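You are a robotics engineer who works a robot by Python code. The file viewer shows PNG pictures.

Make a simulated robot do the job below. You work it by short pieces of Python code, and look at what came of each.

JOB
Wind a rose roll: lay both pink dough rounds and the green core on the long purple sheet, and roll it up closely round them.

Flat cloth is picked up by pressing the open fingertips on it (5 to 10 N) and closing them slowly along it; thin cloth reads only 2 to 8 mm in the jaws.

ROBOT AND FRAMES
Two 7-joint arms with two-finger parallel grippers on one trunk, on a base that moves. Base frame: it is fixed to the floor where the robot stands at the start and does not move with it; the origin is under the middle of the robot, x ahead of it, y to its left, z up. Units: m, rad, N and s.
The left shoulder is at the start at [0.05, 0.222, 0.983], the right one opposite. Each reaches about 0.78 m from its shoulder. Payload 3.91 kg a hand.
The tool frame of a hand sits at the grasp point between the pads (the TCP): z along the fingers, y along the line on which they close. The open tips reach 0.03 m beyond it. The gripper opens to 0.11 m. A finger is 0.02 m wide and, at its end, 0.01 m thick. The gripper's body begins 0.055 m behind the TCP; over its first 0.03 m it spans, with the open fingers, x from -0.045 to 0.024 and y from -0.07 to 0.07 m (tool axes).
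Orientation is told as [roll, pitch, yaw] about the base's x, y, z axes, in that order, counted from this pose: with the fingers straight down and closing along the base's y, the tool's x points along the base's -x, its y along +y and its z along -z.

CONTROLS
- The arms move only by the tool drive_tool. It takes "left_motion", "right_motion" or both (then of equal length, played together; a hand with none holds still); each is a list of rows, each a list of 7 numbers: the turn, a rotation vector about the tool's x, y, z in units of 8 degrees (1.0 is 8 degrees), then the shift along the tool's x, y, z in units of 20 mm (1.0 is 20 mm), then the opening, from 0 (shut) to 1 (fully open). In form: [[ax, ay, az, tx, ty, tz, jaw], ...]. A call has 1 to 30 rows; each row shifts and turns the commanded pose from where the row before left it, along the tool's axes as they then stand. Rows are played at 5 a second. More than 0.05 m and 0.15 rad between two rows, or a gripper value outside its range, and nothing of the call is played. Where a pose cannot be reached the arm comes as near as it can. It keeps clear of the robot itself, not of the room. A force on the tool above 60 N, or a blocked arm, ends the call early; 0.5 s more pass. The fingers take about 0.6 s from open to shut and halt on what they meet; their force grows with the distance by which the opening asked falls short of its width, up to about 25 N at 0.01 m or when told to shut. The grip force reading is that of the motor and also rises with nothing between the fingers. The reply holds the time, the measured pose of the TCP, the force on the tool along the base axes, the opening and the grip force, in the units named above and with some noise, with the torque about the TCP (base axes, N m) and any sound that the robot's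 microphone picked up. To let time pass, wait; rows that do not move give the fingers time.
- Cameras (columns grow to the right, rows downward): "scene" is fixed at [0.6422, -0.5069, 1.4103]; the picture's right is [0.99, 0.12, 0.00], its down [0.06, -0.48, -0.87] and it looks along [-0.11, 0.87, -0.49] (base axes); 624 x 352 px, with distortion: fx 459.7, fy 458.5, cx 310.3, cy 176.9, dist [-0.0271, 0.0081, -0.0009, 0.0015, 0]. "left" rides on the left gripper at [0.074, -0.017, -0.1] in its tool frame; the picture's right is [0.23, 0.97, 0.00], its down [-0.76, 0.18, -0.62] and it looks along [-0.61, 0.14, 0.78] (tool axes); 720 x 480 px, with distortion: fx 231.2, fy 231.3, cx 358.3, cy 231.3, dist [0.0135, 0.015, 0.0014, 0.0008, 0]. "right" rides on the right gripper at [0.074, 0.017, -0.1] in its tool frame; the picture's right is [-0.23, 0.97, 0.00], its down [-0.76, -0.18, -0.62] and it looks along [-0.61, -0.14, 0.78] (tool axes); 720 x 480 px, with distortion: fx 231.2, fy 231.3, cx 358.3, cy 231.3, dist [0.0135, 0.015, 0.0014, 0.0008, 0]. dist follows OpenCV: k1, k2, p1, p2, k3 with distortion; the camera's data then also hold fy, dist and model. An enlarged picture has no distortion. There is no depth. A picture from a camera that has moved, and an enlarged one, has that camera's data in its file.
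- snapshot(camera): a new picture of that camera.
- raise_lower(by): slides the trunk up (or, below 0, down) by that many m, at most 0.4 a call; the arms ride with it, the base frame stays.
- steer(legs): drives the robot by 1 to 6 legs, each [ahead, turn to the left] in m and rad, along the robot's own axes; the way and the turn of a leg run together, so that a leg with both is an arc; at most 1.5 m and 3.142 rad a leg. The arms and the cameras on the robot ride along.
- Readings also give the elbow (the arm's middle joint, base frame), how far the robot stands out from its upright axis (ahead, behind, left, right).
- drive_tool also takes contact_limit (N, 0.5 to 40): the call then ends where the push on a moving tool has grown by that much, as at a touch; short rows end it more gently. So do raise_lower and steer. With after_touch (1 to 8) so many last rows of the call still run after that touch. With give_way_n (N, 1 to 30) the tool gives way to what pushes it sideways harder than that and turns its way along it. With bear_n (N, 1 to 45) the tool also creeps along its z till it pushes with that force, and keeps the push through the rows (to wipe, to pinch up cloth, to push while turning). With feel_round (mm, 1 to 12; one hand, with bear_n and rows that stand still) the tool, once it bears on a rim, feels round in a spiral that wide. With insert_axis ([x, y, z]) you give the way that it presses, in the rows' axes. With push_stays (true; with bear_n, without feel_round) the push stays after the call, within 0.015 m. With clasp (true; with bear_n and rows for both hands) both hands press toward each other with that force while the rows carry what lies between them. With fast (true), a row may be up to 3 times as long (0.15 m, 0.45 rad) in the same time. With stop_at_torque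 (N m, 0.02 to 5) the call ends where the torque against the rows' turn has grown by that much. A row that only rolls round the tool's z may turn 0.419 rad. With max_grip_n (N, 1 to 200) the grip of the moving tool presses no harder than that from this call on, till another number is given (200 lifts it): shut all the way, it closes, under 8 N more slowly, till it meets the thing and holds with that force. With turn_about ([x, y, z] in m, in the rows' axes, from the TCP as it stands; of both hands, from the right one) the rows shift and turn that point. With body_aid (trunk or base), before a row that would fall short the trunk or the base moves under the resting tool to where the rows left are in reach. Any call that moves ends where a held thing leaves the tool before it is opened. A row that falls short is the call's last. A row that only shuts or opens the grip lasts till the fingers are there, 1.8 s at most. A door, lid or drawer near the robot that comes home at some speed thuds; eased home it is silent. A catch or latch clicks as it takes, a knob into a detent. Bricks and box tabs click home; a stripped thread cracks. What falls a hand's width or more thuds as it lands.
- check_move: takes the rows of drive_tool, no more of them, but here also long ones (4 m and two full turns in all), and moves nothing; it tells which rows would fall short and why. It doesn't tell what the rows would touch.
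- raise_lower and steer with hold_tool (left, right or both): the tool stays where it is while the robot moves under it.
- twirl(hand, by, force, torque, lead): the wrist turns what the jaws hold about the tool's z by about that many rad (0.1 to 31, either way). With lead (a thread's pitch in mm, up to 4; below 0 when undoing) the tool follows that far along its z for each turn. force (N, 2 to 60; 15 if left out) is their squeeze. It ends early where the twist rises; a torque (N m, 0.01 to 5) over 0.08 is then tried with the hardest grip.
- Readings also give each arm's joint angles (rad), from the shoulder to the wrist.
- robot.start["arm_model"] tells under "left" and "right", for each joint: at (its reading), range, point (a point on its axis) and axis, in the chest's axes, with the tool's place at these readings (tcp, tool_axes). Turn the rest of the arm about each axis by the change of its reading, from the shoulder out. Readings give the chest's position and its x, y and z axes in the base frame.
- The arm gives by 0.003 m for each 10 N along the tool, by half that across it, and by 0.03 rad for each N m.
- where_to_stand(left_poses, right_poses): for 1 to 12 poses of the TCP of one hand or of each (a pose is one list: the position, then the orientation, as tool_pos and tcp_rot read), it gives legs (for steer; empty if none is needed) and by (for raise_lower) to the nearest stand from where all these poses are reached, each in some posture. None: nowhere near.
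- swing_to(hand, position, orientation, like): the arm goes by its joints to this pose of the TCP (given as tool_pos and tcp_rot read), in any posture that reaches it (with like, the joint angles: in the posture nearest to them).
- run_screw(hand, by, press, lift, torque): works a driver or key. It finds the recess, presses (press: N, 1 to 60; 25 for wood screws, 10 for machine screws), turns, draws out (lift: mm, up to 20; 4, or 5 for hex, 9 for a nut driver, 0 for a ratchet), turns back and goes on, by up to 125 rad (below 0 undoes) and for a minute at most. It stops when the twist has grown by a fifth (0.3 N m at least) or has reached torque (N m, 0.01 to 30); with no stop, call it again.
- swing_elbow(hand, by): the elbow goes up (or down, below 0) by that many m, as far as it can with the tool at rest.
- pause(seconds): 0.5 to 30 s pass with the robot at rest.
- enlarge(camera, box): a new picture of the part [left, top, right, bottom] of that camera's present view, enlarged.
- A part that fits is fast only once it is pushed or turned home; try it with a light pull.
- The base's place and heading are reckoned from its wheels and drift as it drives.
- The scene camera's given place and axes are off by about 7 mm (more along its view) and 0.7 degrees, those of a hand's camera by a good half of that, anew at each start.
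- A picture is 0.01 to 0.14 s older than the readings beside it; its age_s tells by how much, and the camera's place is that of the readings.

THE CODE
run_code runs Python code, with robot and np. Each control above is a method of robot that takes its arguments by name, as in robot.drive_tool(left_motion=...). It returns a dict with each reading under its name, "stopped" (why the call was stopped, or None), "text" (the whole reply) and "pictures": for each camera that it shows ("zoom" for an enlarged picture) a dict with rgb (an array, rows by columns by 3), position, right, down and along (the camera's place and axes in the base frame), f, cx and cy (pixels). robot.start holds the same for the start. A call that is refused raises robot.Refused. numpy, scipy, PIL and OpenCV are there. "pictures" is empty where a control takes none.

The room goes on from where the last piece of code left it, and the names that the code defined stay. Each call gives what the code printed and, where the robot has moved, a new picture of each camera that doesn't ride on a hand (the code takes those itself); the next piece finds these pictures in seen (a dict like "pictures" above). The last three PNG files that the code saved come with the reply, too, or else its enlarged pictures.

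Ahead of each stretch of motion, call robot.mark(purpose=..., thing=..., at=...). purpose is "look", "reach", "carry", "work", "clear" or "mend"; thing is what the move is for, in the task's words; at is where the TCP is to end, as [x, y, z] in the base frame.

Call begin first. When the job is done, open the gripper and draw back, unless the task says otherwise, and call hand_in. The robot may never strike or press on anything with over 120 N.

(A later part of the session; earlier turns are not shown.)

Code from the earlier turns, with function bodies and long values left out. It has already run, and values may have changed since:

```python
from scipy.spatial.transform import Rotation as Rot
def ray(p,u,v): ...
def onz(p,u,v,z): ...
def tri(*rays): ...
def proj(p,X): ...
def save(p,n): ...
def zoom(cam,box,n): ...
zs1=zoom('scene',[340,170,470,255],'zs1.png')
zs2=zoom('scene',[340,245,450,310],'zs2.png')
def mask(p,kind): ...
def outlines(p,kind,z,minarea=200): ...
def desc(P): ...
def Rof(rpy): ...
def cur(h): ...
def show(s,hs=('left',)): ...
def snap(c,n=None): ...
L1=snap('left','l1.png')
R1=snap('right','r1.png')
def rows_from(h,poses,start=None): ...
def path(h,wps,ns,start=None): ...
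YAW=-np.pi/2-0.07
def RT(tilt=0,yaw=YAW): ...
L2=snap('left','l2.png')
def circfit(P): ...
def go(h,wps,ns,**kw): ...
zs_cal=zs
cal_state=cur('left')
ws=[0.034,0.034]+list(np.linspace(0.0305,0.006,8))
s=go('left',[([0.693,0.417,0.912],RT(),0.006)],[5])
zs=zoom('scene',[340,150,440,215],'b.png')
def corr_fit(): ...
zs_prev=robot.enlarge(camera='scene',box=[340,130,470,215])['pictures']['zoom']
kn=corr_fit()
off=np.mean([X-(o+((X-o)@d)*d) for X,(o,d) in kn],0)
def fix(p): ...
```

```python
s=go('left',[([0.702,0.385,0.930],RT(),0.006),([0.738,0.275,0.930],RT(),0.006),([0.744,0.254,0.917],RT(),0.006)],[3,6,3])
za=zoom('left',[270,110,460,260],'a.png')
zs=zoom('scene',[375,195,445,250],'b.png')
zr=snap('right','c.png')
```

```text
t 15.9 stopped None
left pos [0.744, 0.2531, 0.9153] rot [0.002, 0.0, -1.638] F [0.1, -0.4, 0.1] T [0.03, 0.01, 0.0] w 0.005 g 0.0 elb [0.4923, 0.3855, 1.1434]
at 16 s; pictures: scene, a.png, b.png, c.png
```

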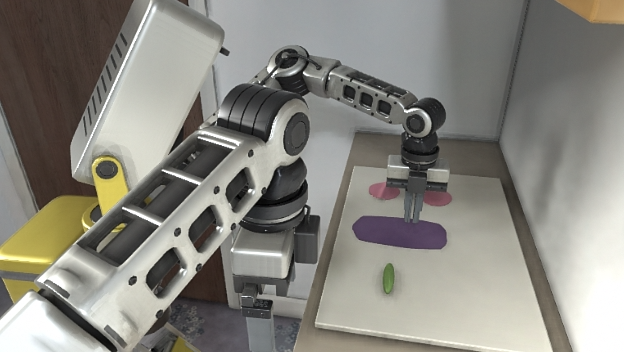

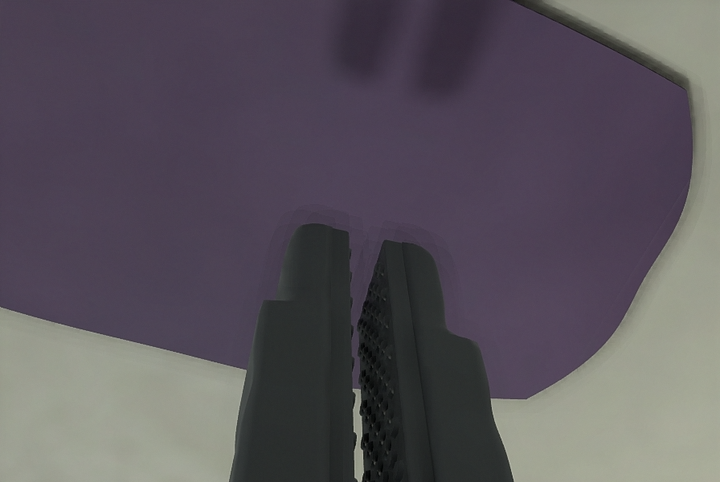

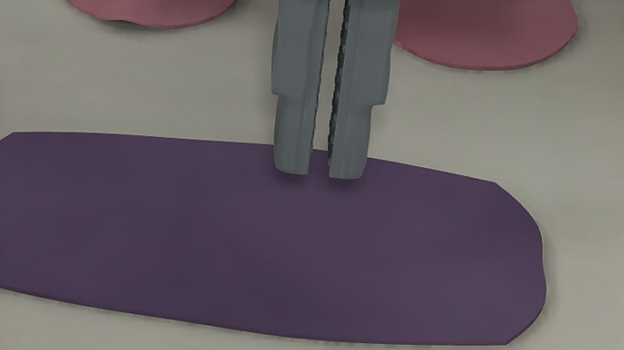

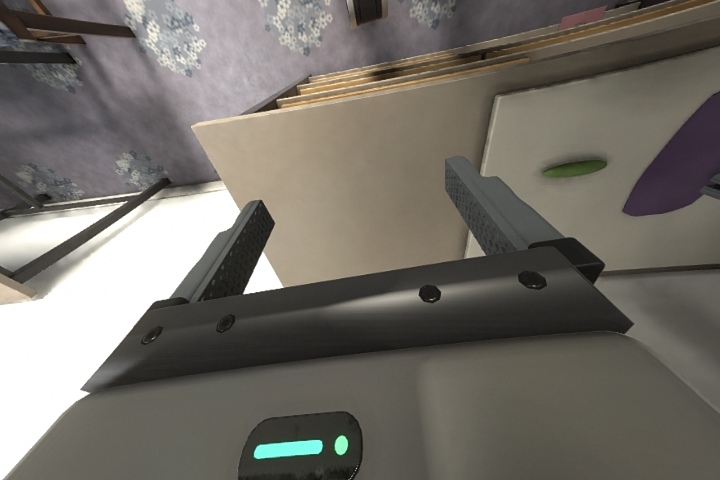

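```python
zs=zoom('scene',[355,168,415,212],'b.png')
for P in outlines(fix(zs),'pink',.857): print(desc(P),circfit(P))
```

```text
c=(783.2,386.3) size=(33.9,2.7) ang=84.7  x[780.5,786.1] y[369.3,403.1] [-87.4192  10.2624  88.7545]
c=(695.0,408.3) size=(72.1,73.4) ang=43.6  x[660.7,731.7] y[371.5,453.9] [0.6955 0.4088 0.0364]
at 16 s; pictures: b.png
```

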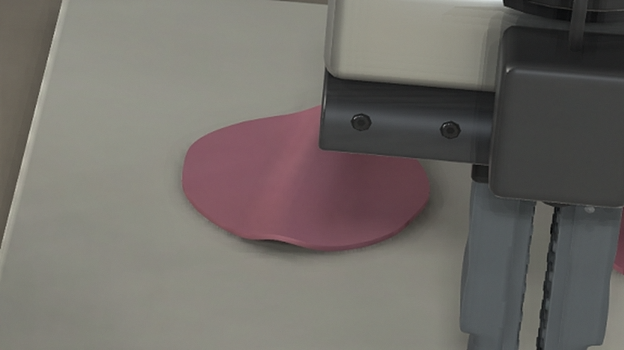

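```python
robot.mark(purpose='mend',thing='pink dough round',at=[0.696,0.412,0.886])
s=go('left',[([0.704,0.385,0.917],RT(),0.034),([0.696,0.412,0.896],RT(),0.034)],[6,4])
s=go('left',[([0.696,0.412,0.8865],RT(),0.034)],[3])
za=zoom('left',[270,110,460,260],'a.png')
ws=[0.034,0.034]+list(np.linspace(0.0305,0.0025,9))+[0.0025]
s=robot.drive_tool(left_motion=[[0,0,0,0,0,0,float(w/0.11)] for w in ws],bear_n=5); show(s)
za=zoom('left',[270,110,460,260],'b.png')
zs=zoom('scene',[355,168,415,212],'c.png')
```

```text
t 18.4 stopped None
left pos [0.6958, 0.4125, 0.8977] rot [0.005, 0.0, -1.64] F [0.0, -0.1, 0.8] T [-0.01, 0.01, 0.0] w 0.0341 g 0.0 elb [0.4128, 0.4738, 1.102]
t 19.3 stopped None
left pos [0.6967, 0.4126, 0.8861] rot [-0.004, -0.001, -1.648] F [1.0, -0.2, 2.3] T [0.01, -0.02, 0.01] w 0.034 g 0.2 elb [0.4181, 0.4725, 1.0992]
t 23.3 stopped None
left pos [0.6974, 0.4119, 0.8864] rot [-0.002, 0.001, -1.65] F [-1.6, 0.8, 4.3] T [0.01, 0.0, -0.01] w 0.0039 g 3.6 elb [0.4164, 0.4707, 1.0981]
at 23 s; pictures: scene, a.png, b.png, c.png
```

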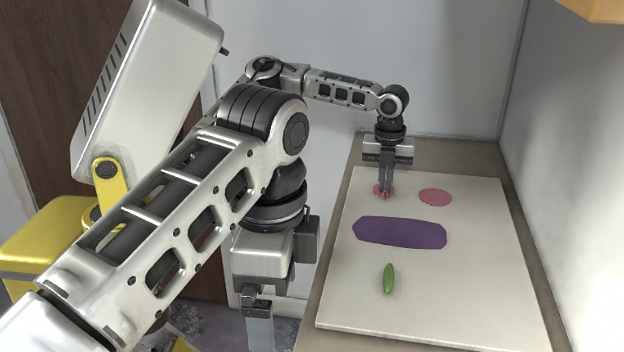

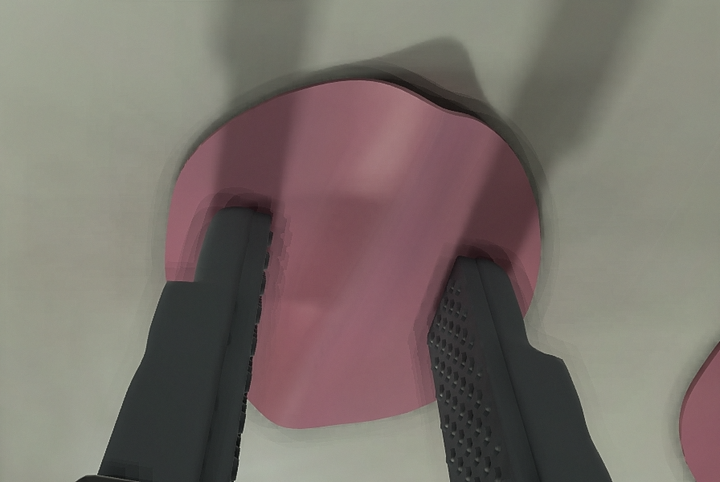

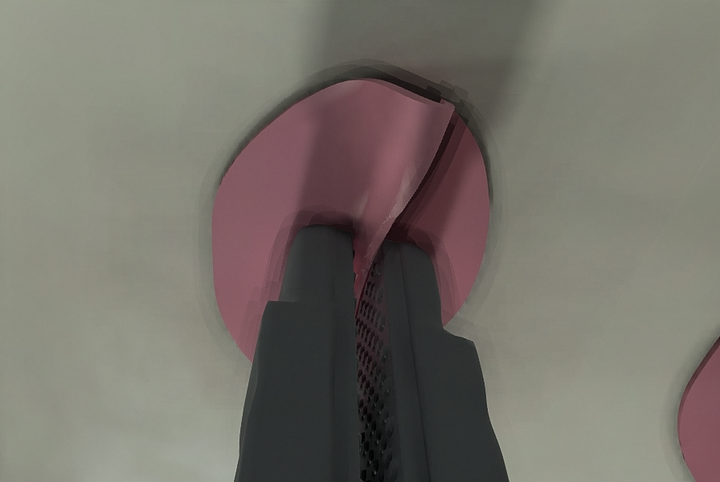

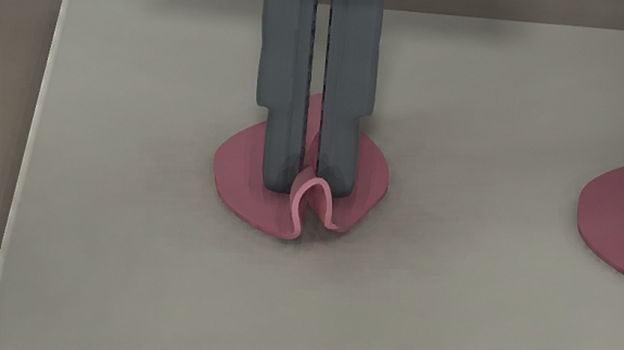

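```python
CW={'left':0.0025,'right':0.11}
def go(h,wps,ns,**kw):
    p,R,w=cur(h)
    rows=rows_from(h,path(h,wps,ns,start=(p,R,CW[h])))
    s=robot.drive_tool(**{h+'_motion':rows},**kw); show(s,(h,))
    CW[h]=wps[-1][2]
    return s
robot.mark(purpose='carry',thing='pink dough round',at=[0.744,0.254,0.900])
s=go('left',[([0.699,0.405,0.922],RT(),0.0025),([0.738,0.280,0.928],RT(),0.0025),([0.744,0.255,0.919],RT(),0.0025)],[5,8,4])
za=zoom('left',[270,110,460,260],'a.png')
zs=zoom('scene',[375,195,445,250],'b.png')
```

```text
t 27.2 stopped None
left pos [0.7453, 0.2547, 0.9168] rot [-0.005, 0.003, -1.64] F [-0.6, 0.4, 0.2] T [0.02, 0.02, -0.02] w 0.0038 g 3.4 elb [0.4903, 0.3919, 1.139]
at 27 s; pictures: scene, a.png, b.png
```

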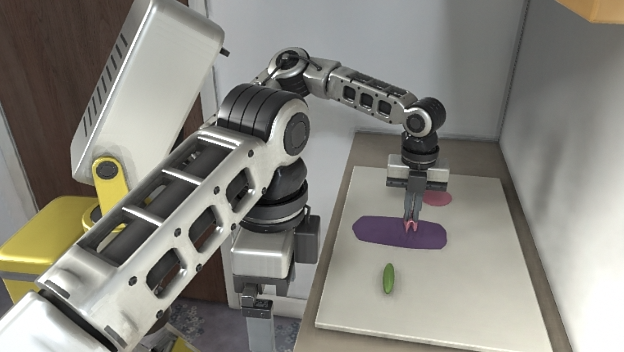

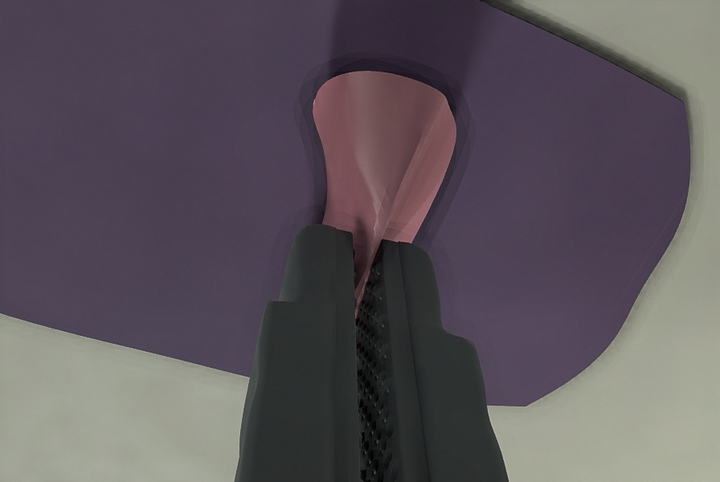

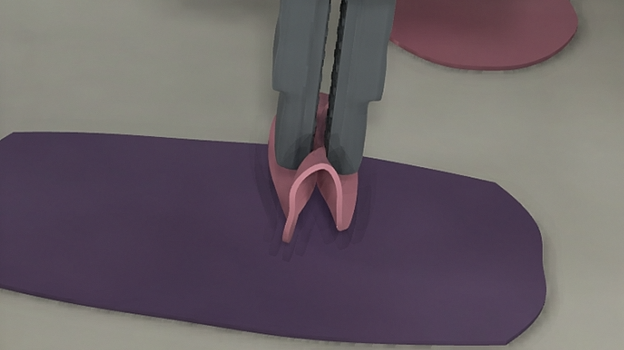

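```python
robot.mark(purpose='carry',thing='pink dough round',at=[0.744,0.255,0.935])
s=go('left',[([0.744,0.255,0.935],RT(),0.0025),([0.744,0.255,0.935],RT(),0.0025),([0.744,0.255,0.935],RT(),0.034)],[3,1,1])
za=zoom('left',[250,90,480,260],'a.png')
zs=zoom('scene',[375,195,445,250],'b.png')
```

```text
t 28.5 stopped None
left pos [0.7432, 0.2559, 0.9358] rot [0.005, -0.006, -1.642] F [0.4, 0.1, -0.2] T [0.01, 0.0, 0.02] w 0.0337 g 0.0 elb [0.4878, 0.3896, 1.1455]
at 29 s; pictures: scene, a.png, b.png
```

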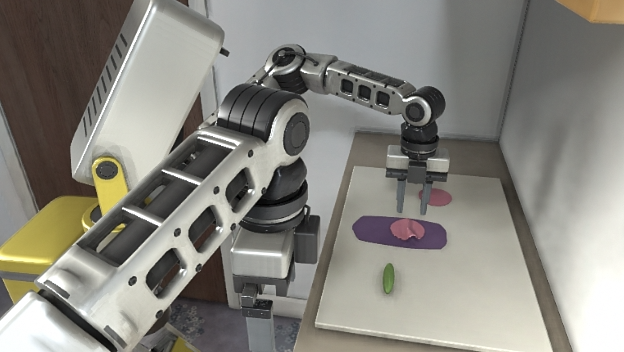

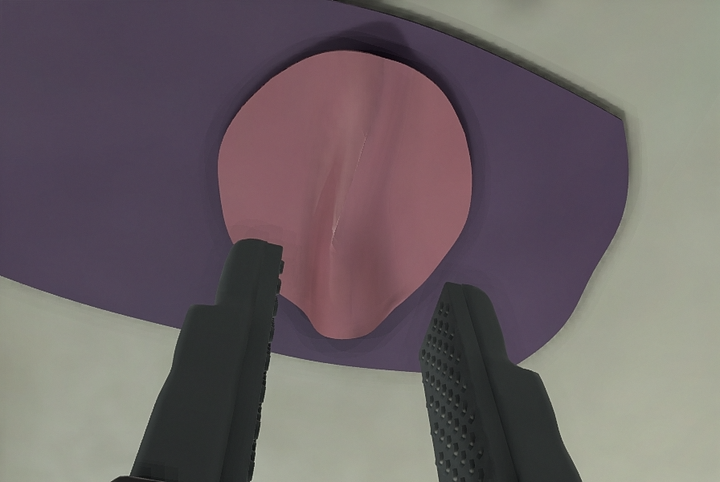

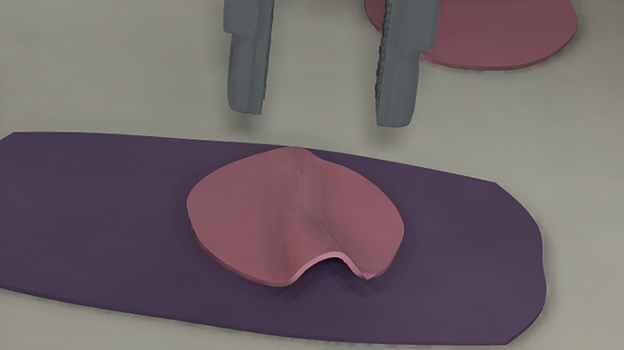

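```python
off=off*0.8
L3=snap('left','a.png')
zs=zoom('scene',[340,170,470,255],'b.png')
for nm,p in(('L',L3),('S',fix(zs))):
  for k,z in[('pink',.859),('purple',.857)]:
    for P in outlines(p,k,z,150): print(nm,k,desc(P))
zs=zoom('scene',[385,212,435,246],'c.png')
```

```text
L pink c=(745.4,262.4) size=(70.0,76.7) ang=45.6  x[707.2,778.0] y[216.0,299.7]
L purple c=(651.5,250.7) size=(36.9,19.5) ang=41.3  x[635.6,667.1] y[233.3,262.3]
L purple c=(779.7,273.1) size=(58.4,83.3) ang=83.0  x[741.5,820.2] y[239.3,305.8]
S pink c=(739.9,265.7) size=(68.8,73.6) ang=14.1  x[706.7,775.0] y[226.1,303.5]
S pink c=(777.8,403.2) size=(43.2,7.4) ang=82.3  x[773.5,784.0] y[381.5,424.2]
S pink c=(822.1,394.1) size=(77.5,48.9) ang=76.6  x[790.4,847.5] y[359.0,436.2]
S purple c=(723.2,256.7) size=(101.8,186.6) ang=85.1  x[630.1,817.4] y[204.2,306.6]
at 29 s; pictures: a.png, b.png, c.png
```

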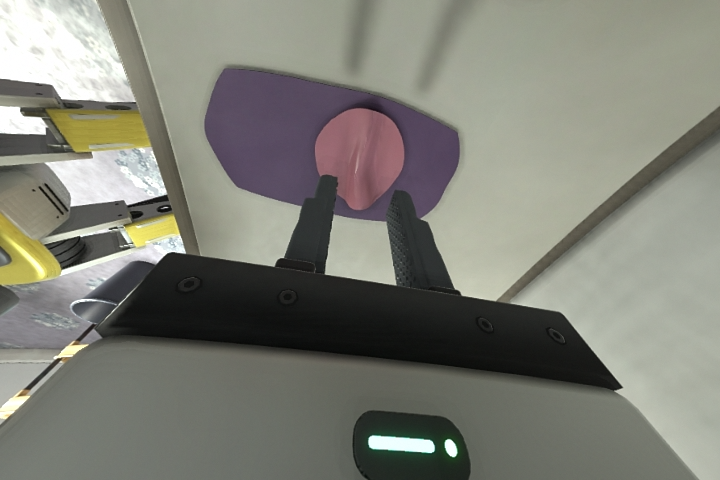

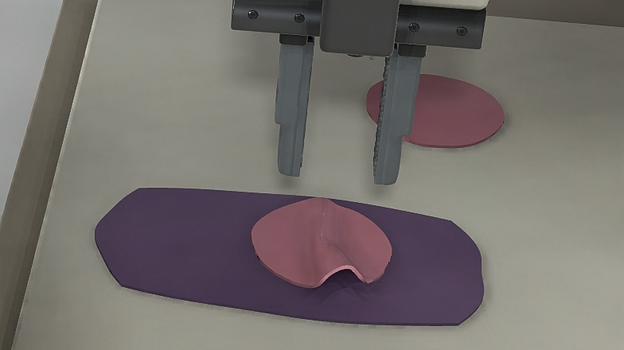

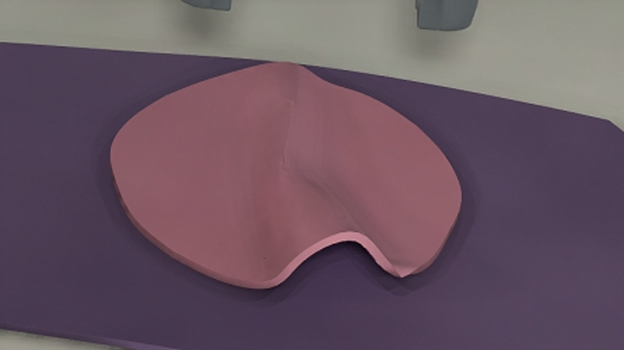

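```python
print(onz(L3,378,112,.866),onz(L3,355,208,.868),onz(fix(zs),345,236,.869),onz(fix(zs),287,64,.866))
robot.mark(purpose='work',thing='pink dough round',at=[0.743,0.252,0.889])
s=go('left',[([0.743,0.252,0.905],RT(),0.004)],[4])
s=go('left',[([0.743,0.252,0.886],RT(),0.004)],[8],contact_limit=2.5)
zs=zoom('scene',[385,212,435,246],'a.png')
za=zoom('left',[250,90,480,260],'b.png')
```

```text
[0.74915786 0.29982434 0.866     ] [0.74528717 0.22382422 0.868     ] [0.74908869 0.23073358 0.869     ] [0.74239086 0.29236958 0.866     ]
t 29.7 stopped None
left pos [0.7435, 0.2529, 0.9034] rot [-0.003, 0.001, -1.636] F [0.3, 0.1, 0.2] T [-0.05, 0.01, -0.02] w 0.0037 g 0.0 elb [0.4953, 0.3943, 1.135]
t 32.1 stopped stopped in row 8 (left hand): the force on the tool changed by as much as was asked; the commanded pose now lies on the row's line, as far along as the tool got
left pos [0.7427, 0.2513, 0.8883] rot [-0.003, 0.001, -1.636] F [0.6, -0.1, 1.3] T [0.02, 0.0, 0.01] w 0.0037 g 0.0 elb [0.4975, 0.39, 1.1289]
at 32 s; pictures: scene, a.png, b.png
```

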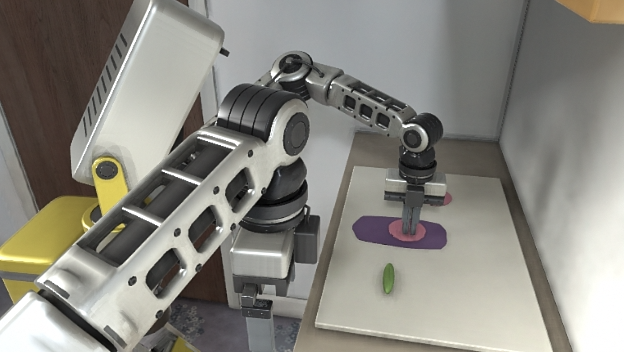

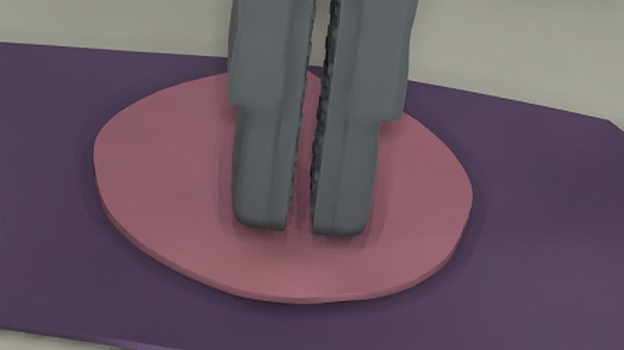

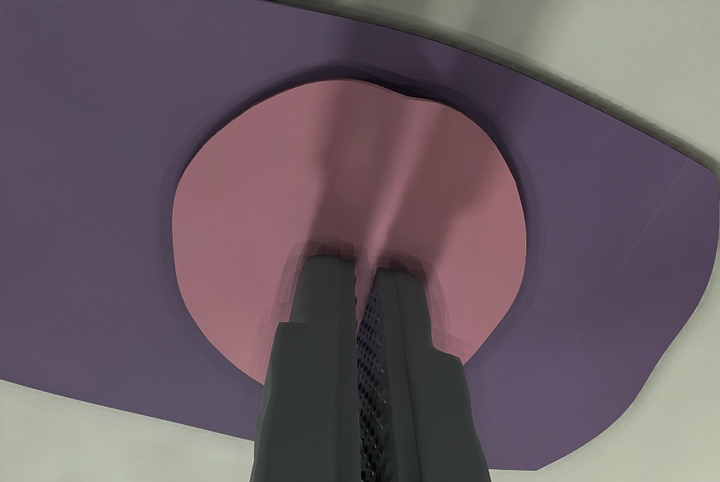

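```python
robot.mark(purpose='reach',thing='second pink dough round',at=[0.812,0.400,0.8865])
wps=[([0.746,0.258,0.912],RT(),0.004),([0.803,0.382,0.917],RT(),0.034),([0.812,0.400,0.899],RT(),0.034)]
print(robot.check_move(left_motion=rows_from('left',path('left',wps,[3,6,3])))['text'])
s=go('left',wps,[3,6,3])
L4=snap('left','a.png')
for P in outlines(L4,'pink',.857,500): print(desc(P),circfit(P))
zs=zoom('scene',[340,170,470,255],'b.png')
```

```text
every row is in reach
t 34.9 stopped None
left pos [0.8114, 0.3997, 0.8986] rot [-0.002, 0.002, -1.643] F [0.6, 0.3, -0.2] T [-0.01, 0.0, -0.04] w 0.0345 g 0.1 elb [0.5251, 0.389, 1.0876]
c=(811.7,400.7) size=(76.2,72.7) ang=65.1  x[776.6,852.0] y[361.9,438.2] [0.814  0.4003 0.0377]
at 35 s; pictures: scene, a.png, b.png
```

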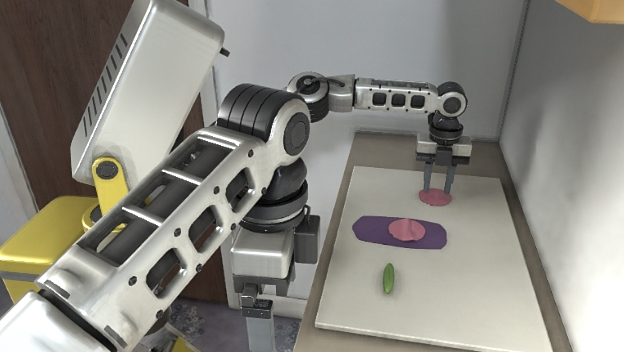

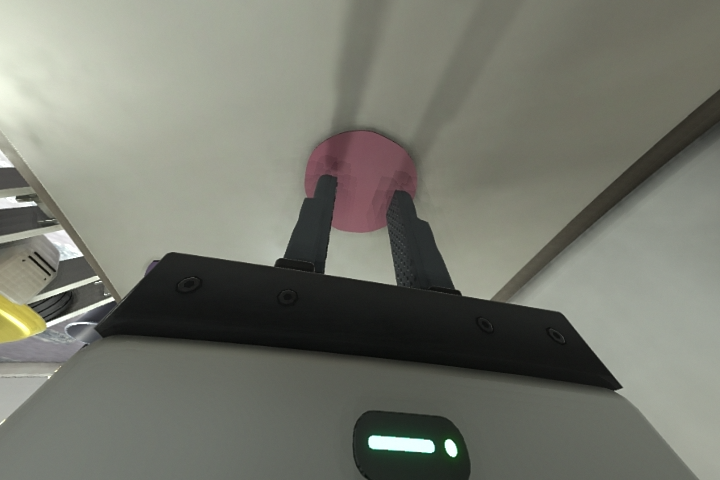

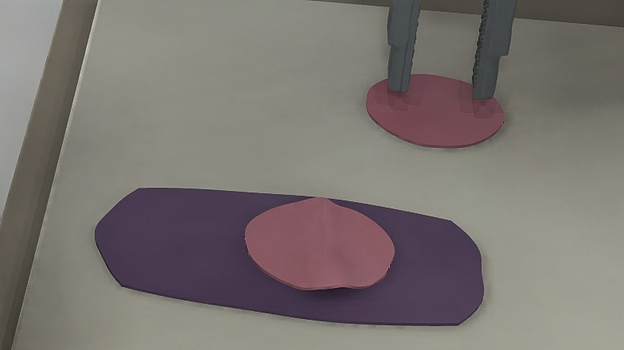

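```python
zs=zoom('scene',[385,212,435,246],'a.png')
zc=zoom('right',[520,130,630,205],'b.png')
zc2=zoom('scene',[365,255,415,300],'c.png')
```

```text
at 35 s; pictures: a.png, b.png, c.png
```

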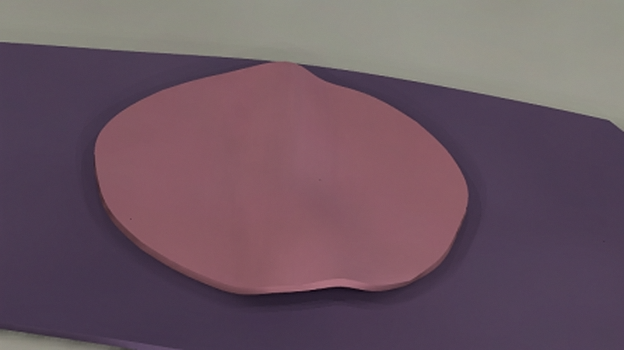

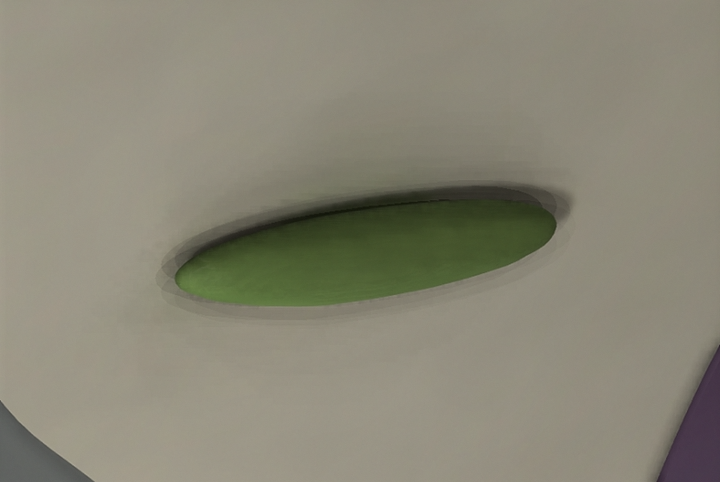

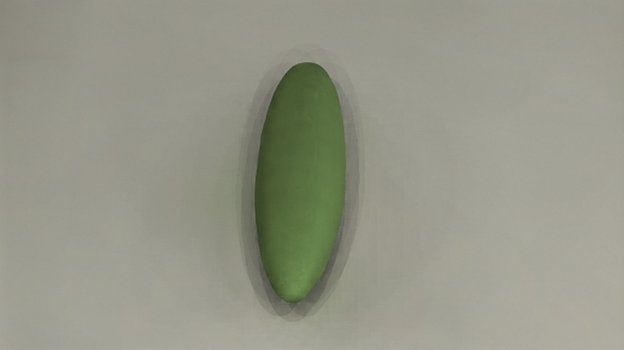

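```python
s=go('left',[([0.812,0.400,0.8865],RT(),0.034)],[3])
ws=[0.034,0.034]+list(np.linspace(0.0305,0.0028,9))+[0.0028]
s=robot.drive_tool(left_motion=[[0,0,0,0,0,0,float(w/0.11)] for w in ws],bear_n=5); show(s); CW['left']=0.0028
za=zoom('left',[270,110,460,260],'a.png')
zs=zoom('scene',[405,175,465,215],'b.png')
```

```text
t 36.3 stopped None
left pos [0.8109, 0.3987, 0.8869] rot [0.004, 0.001, -1.642] F [0.2, -0.3, 0.1] T [0.02, 0.01, -0.03] w 0.0345 g 0.0 elb [0.5234, 0.39, 1.0871]
t 39.2 stopped None
left pos [0.8115, 0.4002, 0.8865] rot [0.011, -0.002, -1.643] F [0.1, 0.0, 6.4] T [0.02, 0.05, 0.02] w 0.0032 g 9.1 elb [0.5218, 0.3918, 1.0824]
at 39 s; pictures: scene, a.png, b.png
```

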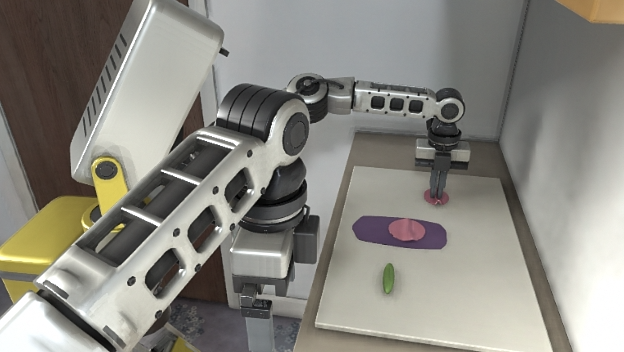

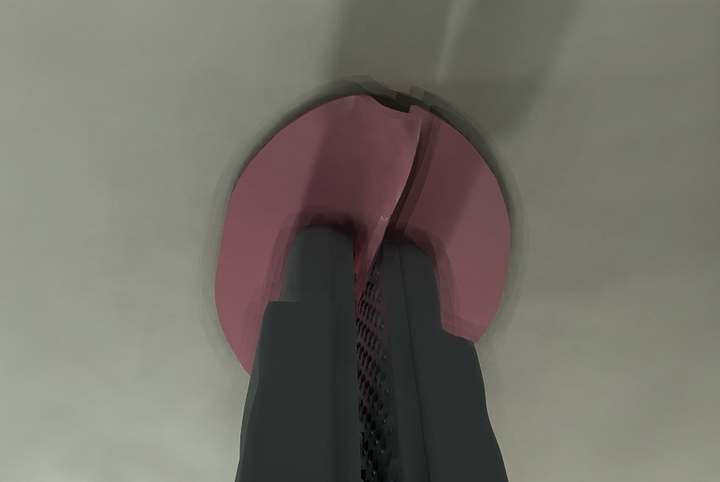

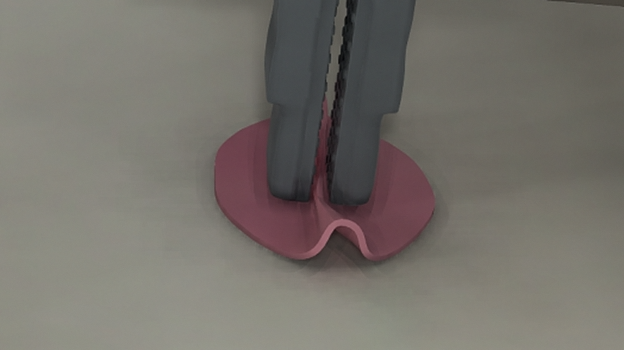

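```python
robot.mark(purpose='carry',thing='second pink dough round',at=[0.701,0.255,0.936])
s=go('left',[([0.806,0.392,0.924],RT(),0.0028),([0.714,0.272,0.936],RT(),0.0028),([0.701,0.255,0.936],RT(),0.0028)],[5,8,3])
za=zoom('left',[270,110,460,260],'a.png')
zs=zoom('scene',[355,195,425,250],'b.png')
```

```text
t 42.8 stopped None
left pos [0.7025, 0.2529, 0.9343] rot [-0.003, 0.003, -1.643] F [0.3, 0.0, 0.2] T [-0.01, -0.01, -0.02] w 0.0032 g 9.3 elb [0.4608, 0.4108, 1.1448]
at 43 s; pictures: scene, a.png, b.png
```

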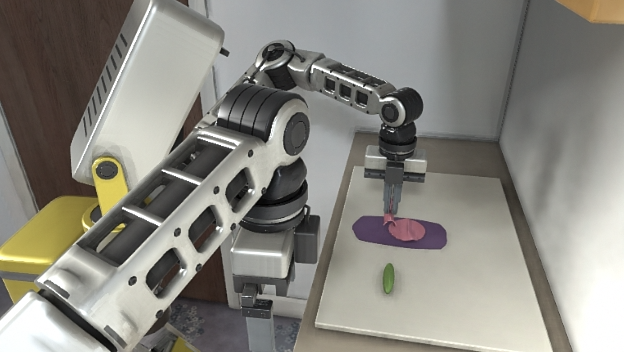

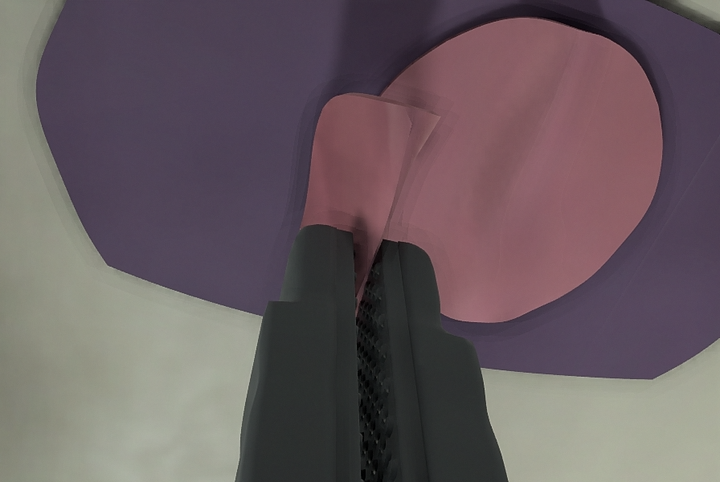

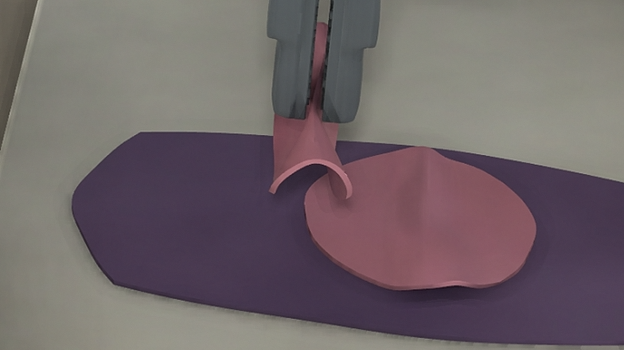

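```python
s=go('left',[([0.7025,0.2535,0.935],RT(),0.034)],[1])
za=zoom('left',[250,90,480,260],'a.png')
zs=zoom('scene',[355,195,425,250],'b.png')
```

```text
t 43.7 stopped None
left pos [0.7035, 0.2545, 0.9354] rot [-0.002, -0.002, -1.636] F [0.6, -1.1, 0.2] T [-0.05, 0.01, -0.01] w 0.0335 g 0.0 elb [0.4624, 0.4103, 1.147]
at 44 s; pictures: scene, a.png, b.png
```

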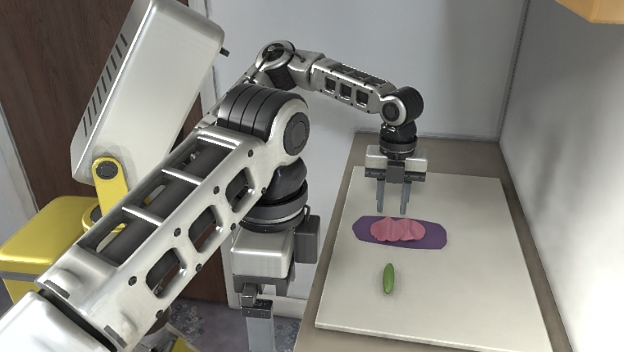

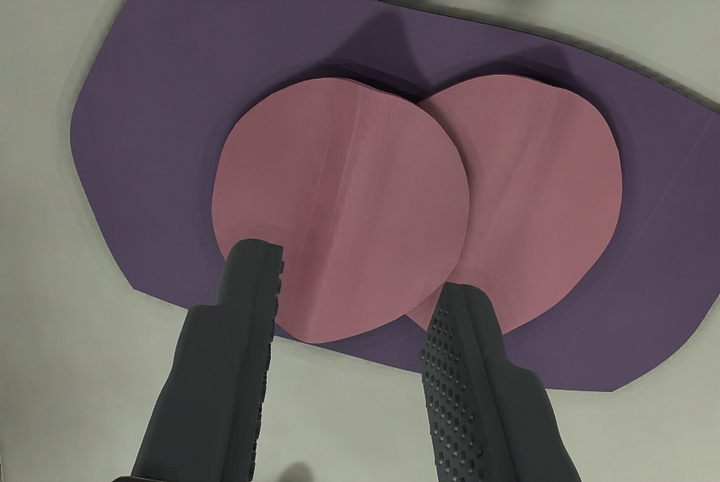

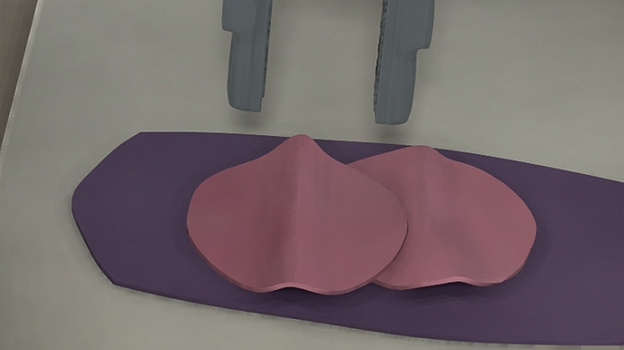

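```python
zs=zoom('scene',[385,212,435,246],'a.png')
L5=snap('left')
zq=zoom('scene',[340,170,470,255],'b.png')
for nm,p in(('L',L5),('S',fix(zq))):
  for k,z in[('pink',.859),('purple',.857)]:
    for P in outlines(p,k,z,150): print(nm,k,desc(P))
zl=zoom('left',[220,50,500,240],'c.png')
for uv in [(95,236),(138,188),(122,287),(452,221),(458,324),(483,270)]: print(uv,onz(fix(zq),*uv,.8565).round(4))
```

```text
L pink c=(721.9,258.3) size=(114.0,78.0) ang=14.7  x[665.3,778.8] y[212.7,298.8]
L purple c=(638.4,256.2) size=(14.5,17.0) ang=14.9  x[630.4,645.7] y[246.6,265.9]
L purple c=(785.0,274.4) size=(59.2,114.6) ang=37.8  x[727.5,819.3] y[215.8,305.8]
L purple c=(700.0,297.5) size=(37.0,16.2) ang=1.1  x[681.6,718.6] y[289.0,305.7]
S pink c=(720.9,263.0) size=(110.7,86.9) ang=2.8  x[666.2,776.2] y[217.8,305.7]
S purple c=(722.2,300.6) size=(23.9,11.7) ang=0.9  x[710.2,734.1] y[294.7,306.7]
S purple c=(723.6,255.2) size=(101.3,187.2) ang=88.8  x[630.1,817.4] y[204.2,306.5]
(95, 236) [0.6303 0.2594 0.8565]
(138, 188) [0.6506 0.3046 0.8565]
(122, 287) [0.6448 0.2192 0.8565]
(452, 221) [0.8078 0.294  0.8565]
(458, 324) [0.8004 0.2096 0.8565]
(483, 270) [0.8176 0.2538 0.8565]
at 44 s; pictures: a.png, b.png, c.png
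```

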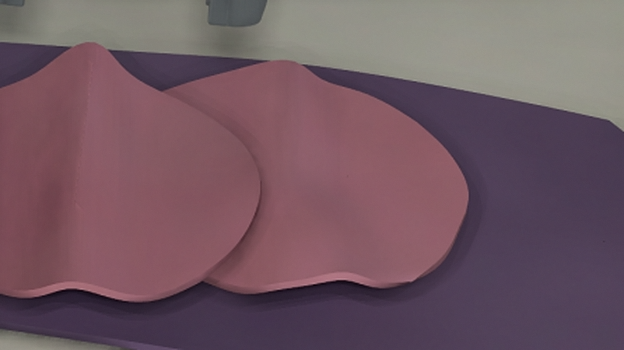

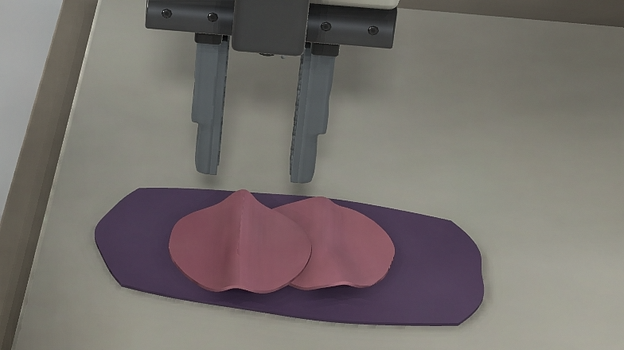

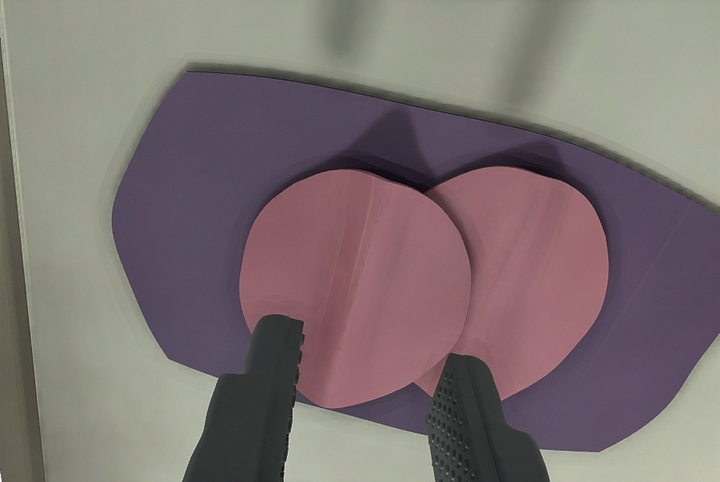

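```python
import time
robot.mark(purpose='reach',thing='green core',at=[0.696,0.106,0.886])
s=go('left',[([0.697,0.125,0.933],RT(),0.046),([0.696,0.106,0.916],RT(),0.046)],[6,3])
L6=snap('left'); 
zl=zoom('left',[270,100,460,250],'a.png')
for P in outlines(zl,'green',.8645,500): print(desc(P))
for P in outlines(fix(zc2),'green',.8645,500): print(desc(P))
zs=zoom('scene',[355,240,425,305],'b.png')
```

```text
t 45.5 stopped None
left pos [0.6945, 0.1254, 0.931] rot [0.0, -0.004, -1.647] F [0.8, -0.8, 0.4] T [0.02, 0.02, 0.01] w 0.0457 g 0.3 elb [0.5401, 0.3668, 1.0819]
c=(698.8,108.1) size=(79.6,20.4) ang=85.1  x[688.0,709.1] y[68.4,147.9]
c=(698.8,105.9) size=(80.0,19.5) ang=84.9  x[688.5,708.8] y[66.1,145.7]
at 46 s; pictures: scene, a.png, b.png
```

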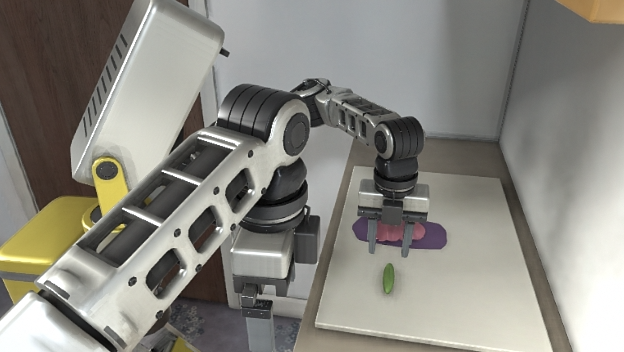

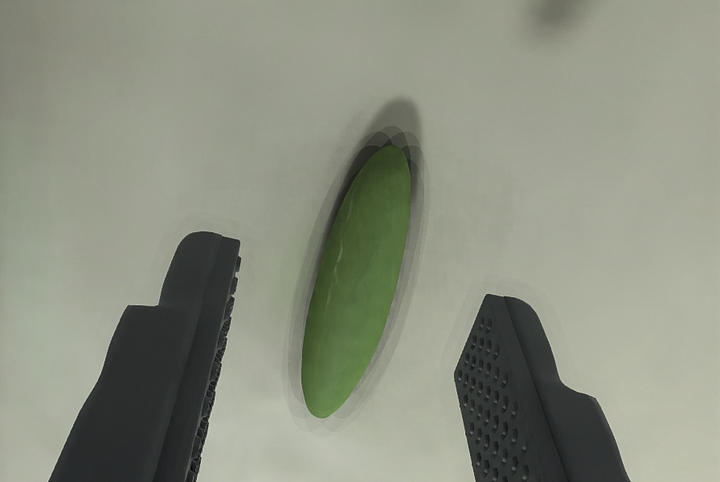

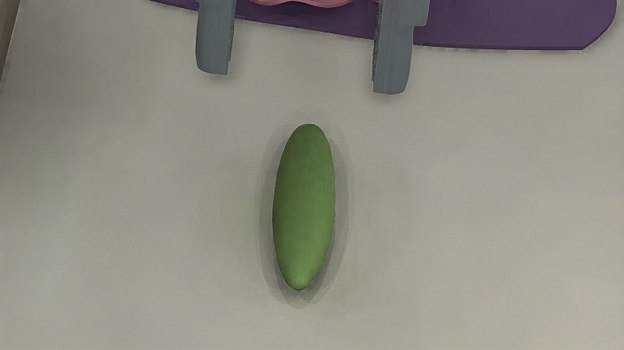

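```python
print(s['text'])
q=robot.snapshot(camera='left'); print(q['text']); print(q.keys()); print(q['pictures']['left']['position'],L6['position'])
print(robot.check_move(left_motion=rows_from('left',path('left',[([0.6975,0.107,0.886],RT(),0.046)],[6])))['text'])
```

```text
clock: 45.5
left_tool_pos: [0.6945, 0.1254, 0.931]
left_tcp_rot: [0.0, -0.004, -1.647]
left_ft_force: [0.8, -0.8, 0.4]
left_wrist_torque: [0.02, 0.02, 0.01]
left_width: 0.0457
left_gripper_force: 0.3
left_joint angles: [-1.159, 2.56, 1.475, 1.642, 1.925, -1.676, -0.581]
left_elbow: [0.5401, 0.3668, 1.0819]
left hand out of reach, approached as far as the arm can: row 7 (row 7: joint 1, 2 at its end (1 is at the shoulder); short by 0.01 m and 0.0 rad)
right_tool_pos: [0.56, -0.1799, 1.0789]
right_tcp_rot: [0.001, 0.0, -0.004]
right_ft_force: [0.6, -0.1, 0.2]
right_wrist_torque: [-0.02, 0.02, -0.02]
right_width: 0.1098
right_gripper_force: 0.1
right_joint angles: [2.555, 0.771, -1.759, 1.827, -0.752, 1.874, -2.023]
right_elbow: [0.4275, -0.4175, 1.1689]
left joints allow a turn about the tool's z of: [2.443, -3.491]
trunk travel left (down, up): [-0.224, 0.258]
robot x, y, heading: [0.2506, -0.0029, -0.005]
stands out: [0.502, 0.293, 0.433, 0.481]
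chest position: [0.2499, -0.0001, 0.982]
chest axes: [[1.0, -0.0021, -0.0001], [0.0021, 1.0, -0.0001], [0.0001, 0.0001, 1.0]]
taken
dict_keys(['stopped', 'text', 'taken', 'pictures'])
[0.6812 0.2018 1.0329] [0.6812 0.2018 1.0329]
left hand would fall short: row 2, 4, 6 (row 2: joint 1, 2 at its end (1 is at the shoulder); short by 0.008 m and 0.0 rad; another posture of the arm reaches the last pose; with body_aid the robot looks for a place from which the rows are in reach)
at 46 s; pictures: scene
```

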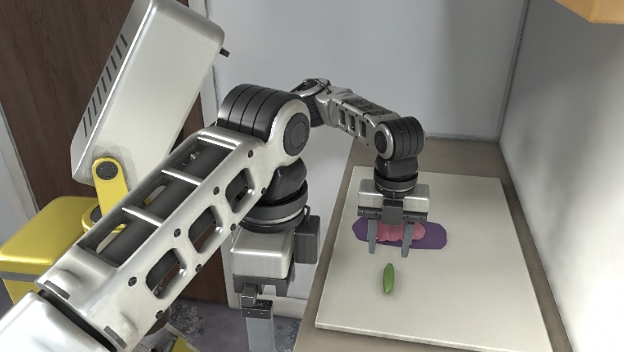

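```python
AM=robot.start['arm_model']
def fk(h,q,full=False):
    m=AM[h]; R=np.eye(3); t=np.zeros(3); pts=[]
    for i in range(7):
        a=np.array(m['axis'][i]);a=a/np.linalg.norm(a);p=np.array(m['point'][i])
        pts.append(R@p+t)
        Ri=Rot.from_rotvec(a*(q[i]-m['at'][i])).as_matrix()
        t=t+R@(p-Ri@p); R=R@Ri
    P=R@np.array(m['tcp'])+t; Q=R@np.array(m['tool_axes']).T
    return (P,Q,pts) if full else (P,Q)
chest=np.array([0.25,0,0.983])
P,Q=fk('left',s['left_joint angles']); print(P+chest,Q.round(2))
from scipy.optimize import least_squares
def ik(h,pos,R,q0,chest=chest,Rc=np.eye(3)):
    lo,hi=np.array(AM[h]['range']).T
    def f(q):
        P,Q=fk(h,q)
        return np.r_[(Rc@P+chest-pos)*100,Rot.from_matrix((Rc@Q).T@R).as_rotvec()*20,0.02*(q-q0)]
    r_=least_squares(f,np.clip(q0,lo+0.011,hi-0.011),bounds=(lo+0.01,hi-0.01))
    return r_.x,np.linalg.norm(r_.fun[:6])
def RS(tilt=0,side=0,yaw=YAW):
    a=yaw+np.pi/2; u=np.array([np.cos(a),np.sin(a),0])
    return Rot.from_rotvec(u*side).as_matrix()@RT(tilt,yaw)   # side>0: fingers point to +y
q0=np.array([-0.9,2.3,1.0,1.6,1.9,-1.6,-1.0])
for x in(0.64,0.68,0.72,0.76,0.80):
    out=[]
    for td in(-50,-40,-30,-20,-10,0,20,40,50):
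        R=RT(np.deg2rad(td)); pos=np.array([x,0.257,0.87])-R[:,2]*0.027
        q,e=ik('left',pos,R,q0); out.append('%d:%.1f'%(td,e))
    print(x,out)
for sd in(0,-10,-15,-20,-25):
    R=RS(0,np.deg2rad(sd)); pos=np.array([0.6975,0.107,0.858])-R[:,2]*0.03
    print(sd,ik('left',pos,R,np.array(s['left_joint angles'])))
for uv in[(172,120),(230,120),(200,107),(200,136)]: print(uv,onz(L2,*uv,0.08).round(3),onz(L2,*uv,0.16).round(3))
```

```text
[0.69384022 0.12814592 0.93276776] [[ 0.07  1.   -0.  ]
 [ 1.   -0.07 -0.  ]
 [-0.   -0.   -1.  ]]
0.64 ['-50:1.9', '-40:0.0', '-30:0.0', '-20:0.0', '-10:0.0', '0:0.0', '20:0.0', '40:0.7', '50:3.1']
0.68 ['-50:4.2', '-40:1.7', '-30:0.0', '-20:0.0', '-10:0.0', '0:0.0', '20:0.0', '40:0.0', '50:0.1']
0.72 ['-50:6.9', '-40:4.5', '-30:2.0', '-20:0.0', '-10:0.0', '0:0.0', '20:0.0', '40:0.0', '50:0.0']
0.76 ['-50:9.8', '-40:7.3', '-30:4.8', '-20:2.3', '-10:0.0', '0:0.0', '20:0.0', '40:0.0', '50:0.0']
0.8 ['-50:12.6', '-40:10.1', '-30:7.6', '-20:5.0', '-10:2.4', '0:0.0', '20:0.0', '40:0.0', '50:0.0']
0 (array([-1.14192   ,  2.55563   ,  1.32628074,  1.72894326,  1.91765855,
       -1.46942716, -0.55054167]), np.float64(1.4452572266586163))
-10 (array([-1.14192   ,  2.51982942,  1.29830741,  1.69454958,  2.01550295,
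       -1.37651606, -0.63760906]), np.float64(9.529347993472225e-06))
-15 (array([-1.14192   ,  2.47067493,  1.2835006 ,  1.70747261,  2.06361684,
       -1.31166596, -0.68744563]), np.float64(1.2629585216191857e-05))
-20 (array([-1.14192   ,  2.42430053,  1.26365435,  1.71760981,  2.11872229,
       -1.24742914, -0.74485456]), np.float64(1.6266732689836035e-05))
-25 (array([-1.14192   ,  2.38122218,  1.23884011,  1.72488468,  2.1819206 ,
       -1.18479544, -0.81073663]), np.float64(2.0565151932755992e-05))
(172, 120) [0.025 0.157 0.08 ] [0.08  0.185 0.16 ]
(230, 120) [0.236 0.196 0.08 ] [0.273 0.221 0.16 ]
(200, 107) [0.138 0.222 0.08 ] [0.183 0.245 0.16 ]
(200, 136) [0.11  0.115 0.08 ] [0.158 0.146 0.16 ]
at 46 s; pictures: none, as the robot has not moved
```

```python
Rc_=RS(0,np.deg2rad(-12))
def tcp_at(tip,R,back=0.03): return np.array(tip,float)-R[:,2]*back
g=tcp_at([0.6975,0.1055,0.858],Rc_); print(g)
wps=[(g+[0,0.005,0.022],Rc_,0.046),(g,Rc_,0.040)]
print(robot.check_move(left_motion=rows_from('left',path('left',wps,[3,4])))['text'])
robot.mark(purpose='reach',thing='green core',at=[float(x) for x in g])
s=go('left',wps,[3,4])
zl=zoom('left',[270,100,460,250],'a.png')
s=go('left',[(g,Rc_,0.022),(g,Rc_,0.017)],[2,1])
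zl=zoom('left',[270,100,460,250],'b.png')
zs=zoom('scene',[360,245,420,300],'c.png')
```

```text
[0.69793626 0.11172208 0.88734443]
every row is in reach
t 47.3 stopped None
left pos [0.6971, 0.1124, 0.8882] rot [0.002, -0.207, -1.64] F [-0.3, -0.2, 0.4] T [0.01, -0.02, 0.03] w 0.0398 g 0.0 elb [0.5281, 0.3804, 1.0892]
t 48.2 stopped None
left pos [0.6997, 0.111, 0.889] rot [0.002, -0.207, -1.641] F [0.3, 0.8, 0.6] T [0.0, 0.01, 0.0] w 0.017 g 0.9 elb [0.5285, 0.3809, 1.0951]
at 48 s; pictures: scene, a.png, b.png, c.png
```

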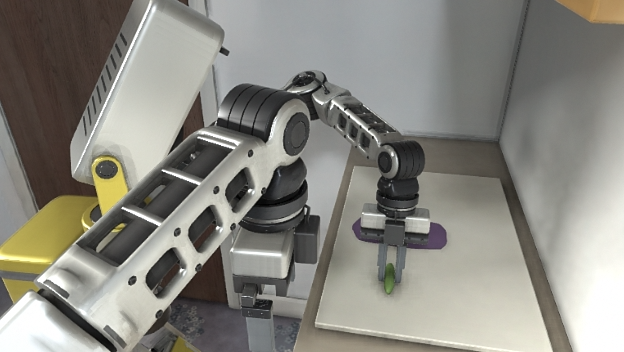

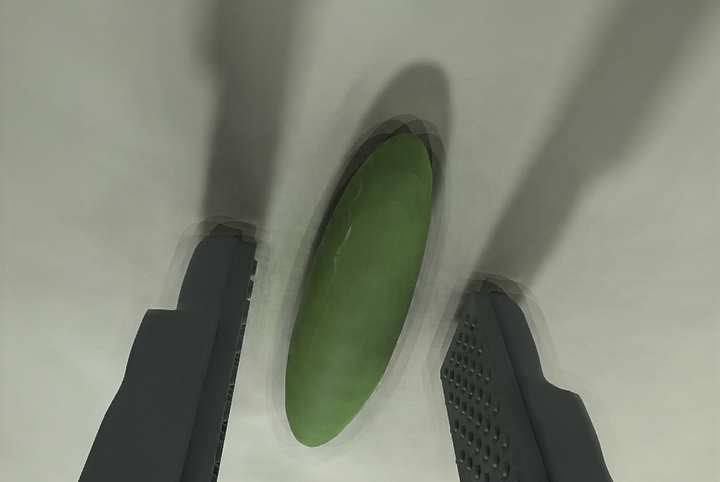

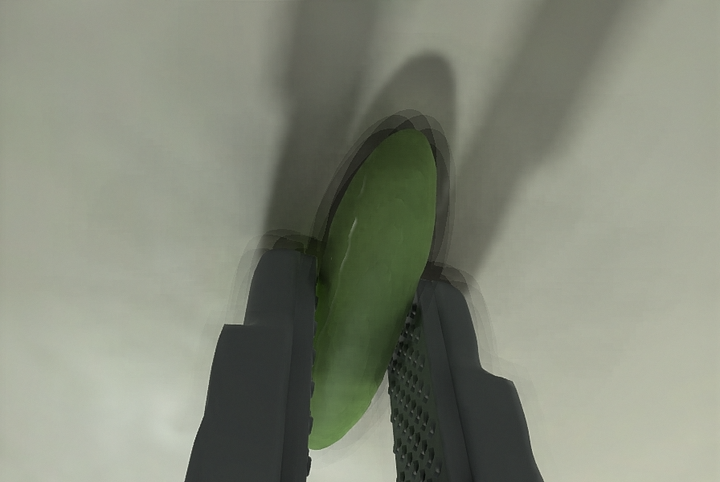

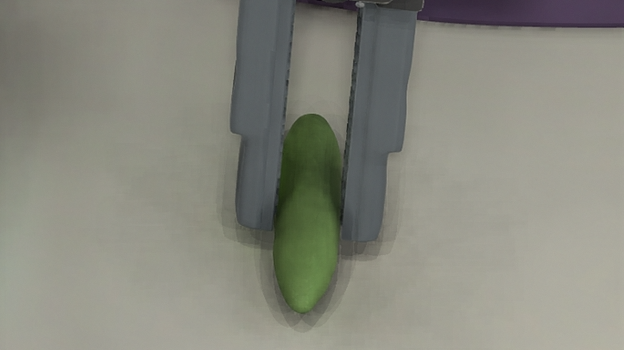

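```python
gp=np.array([0.690,0.2615,0.8925])
robot.mark(purpose='carry',thing='green core',at=[float(x) for x in gp])
s=go('left',[([0.699,0.118,0.905],Rc_,0.017)],[3])
zl=zoom('left',[270,100,460,250],'a.png')
m=mask(zl,'green'); ys,xs=np.nonzero(m); print(ys.min(),ys.max(),xs.mean())
if s['left_gripper_force']>0.3 and abs(ys.min()-129)<25:
    s=go('left',[([0.697,0.150,0.914],Rc_,0.017),([0.691,0.250,0.914],Rc_,0.017),(gp+[0,0,0.012],Rc_,0.017)],[2,6,3])
    zl=zoom('left',[250,90,480,260],'b.png')
    zs=zoom('scene',[355,195,425,250],'c.png')
```

```text
t 49.2 stopped None
left pos [0.7004, 0.1188, 0.9024] rot [-0.007, -0.208, -1.636] F [-0.3, 0.0, -0.8] T [-0.01, 0.0, 0.02] w 0.0169 g 0.9 elb [0.5234, 0.3817, 1.1015]
123 443 369.7107438016529
t 51.7 stopped None
left pos [0.6873, 0.2625, 0.9053] rot [0.004, -0.216, -1.639] F [0.4, 0.9, 0.5] T [-0.02, -0.01, -0.02] w 0.0168 g 0.0 elb [0.4498, 0.4585, 1.0851]
at 52 s; pictures: scene, a.png, b.png, c.png
```

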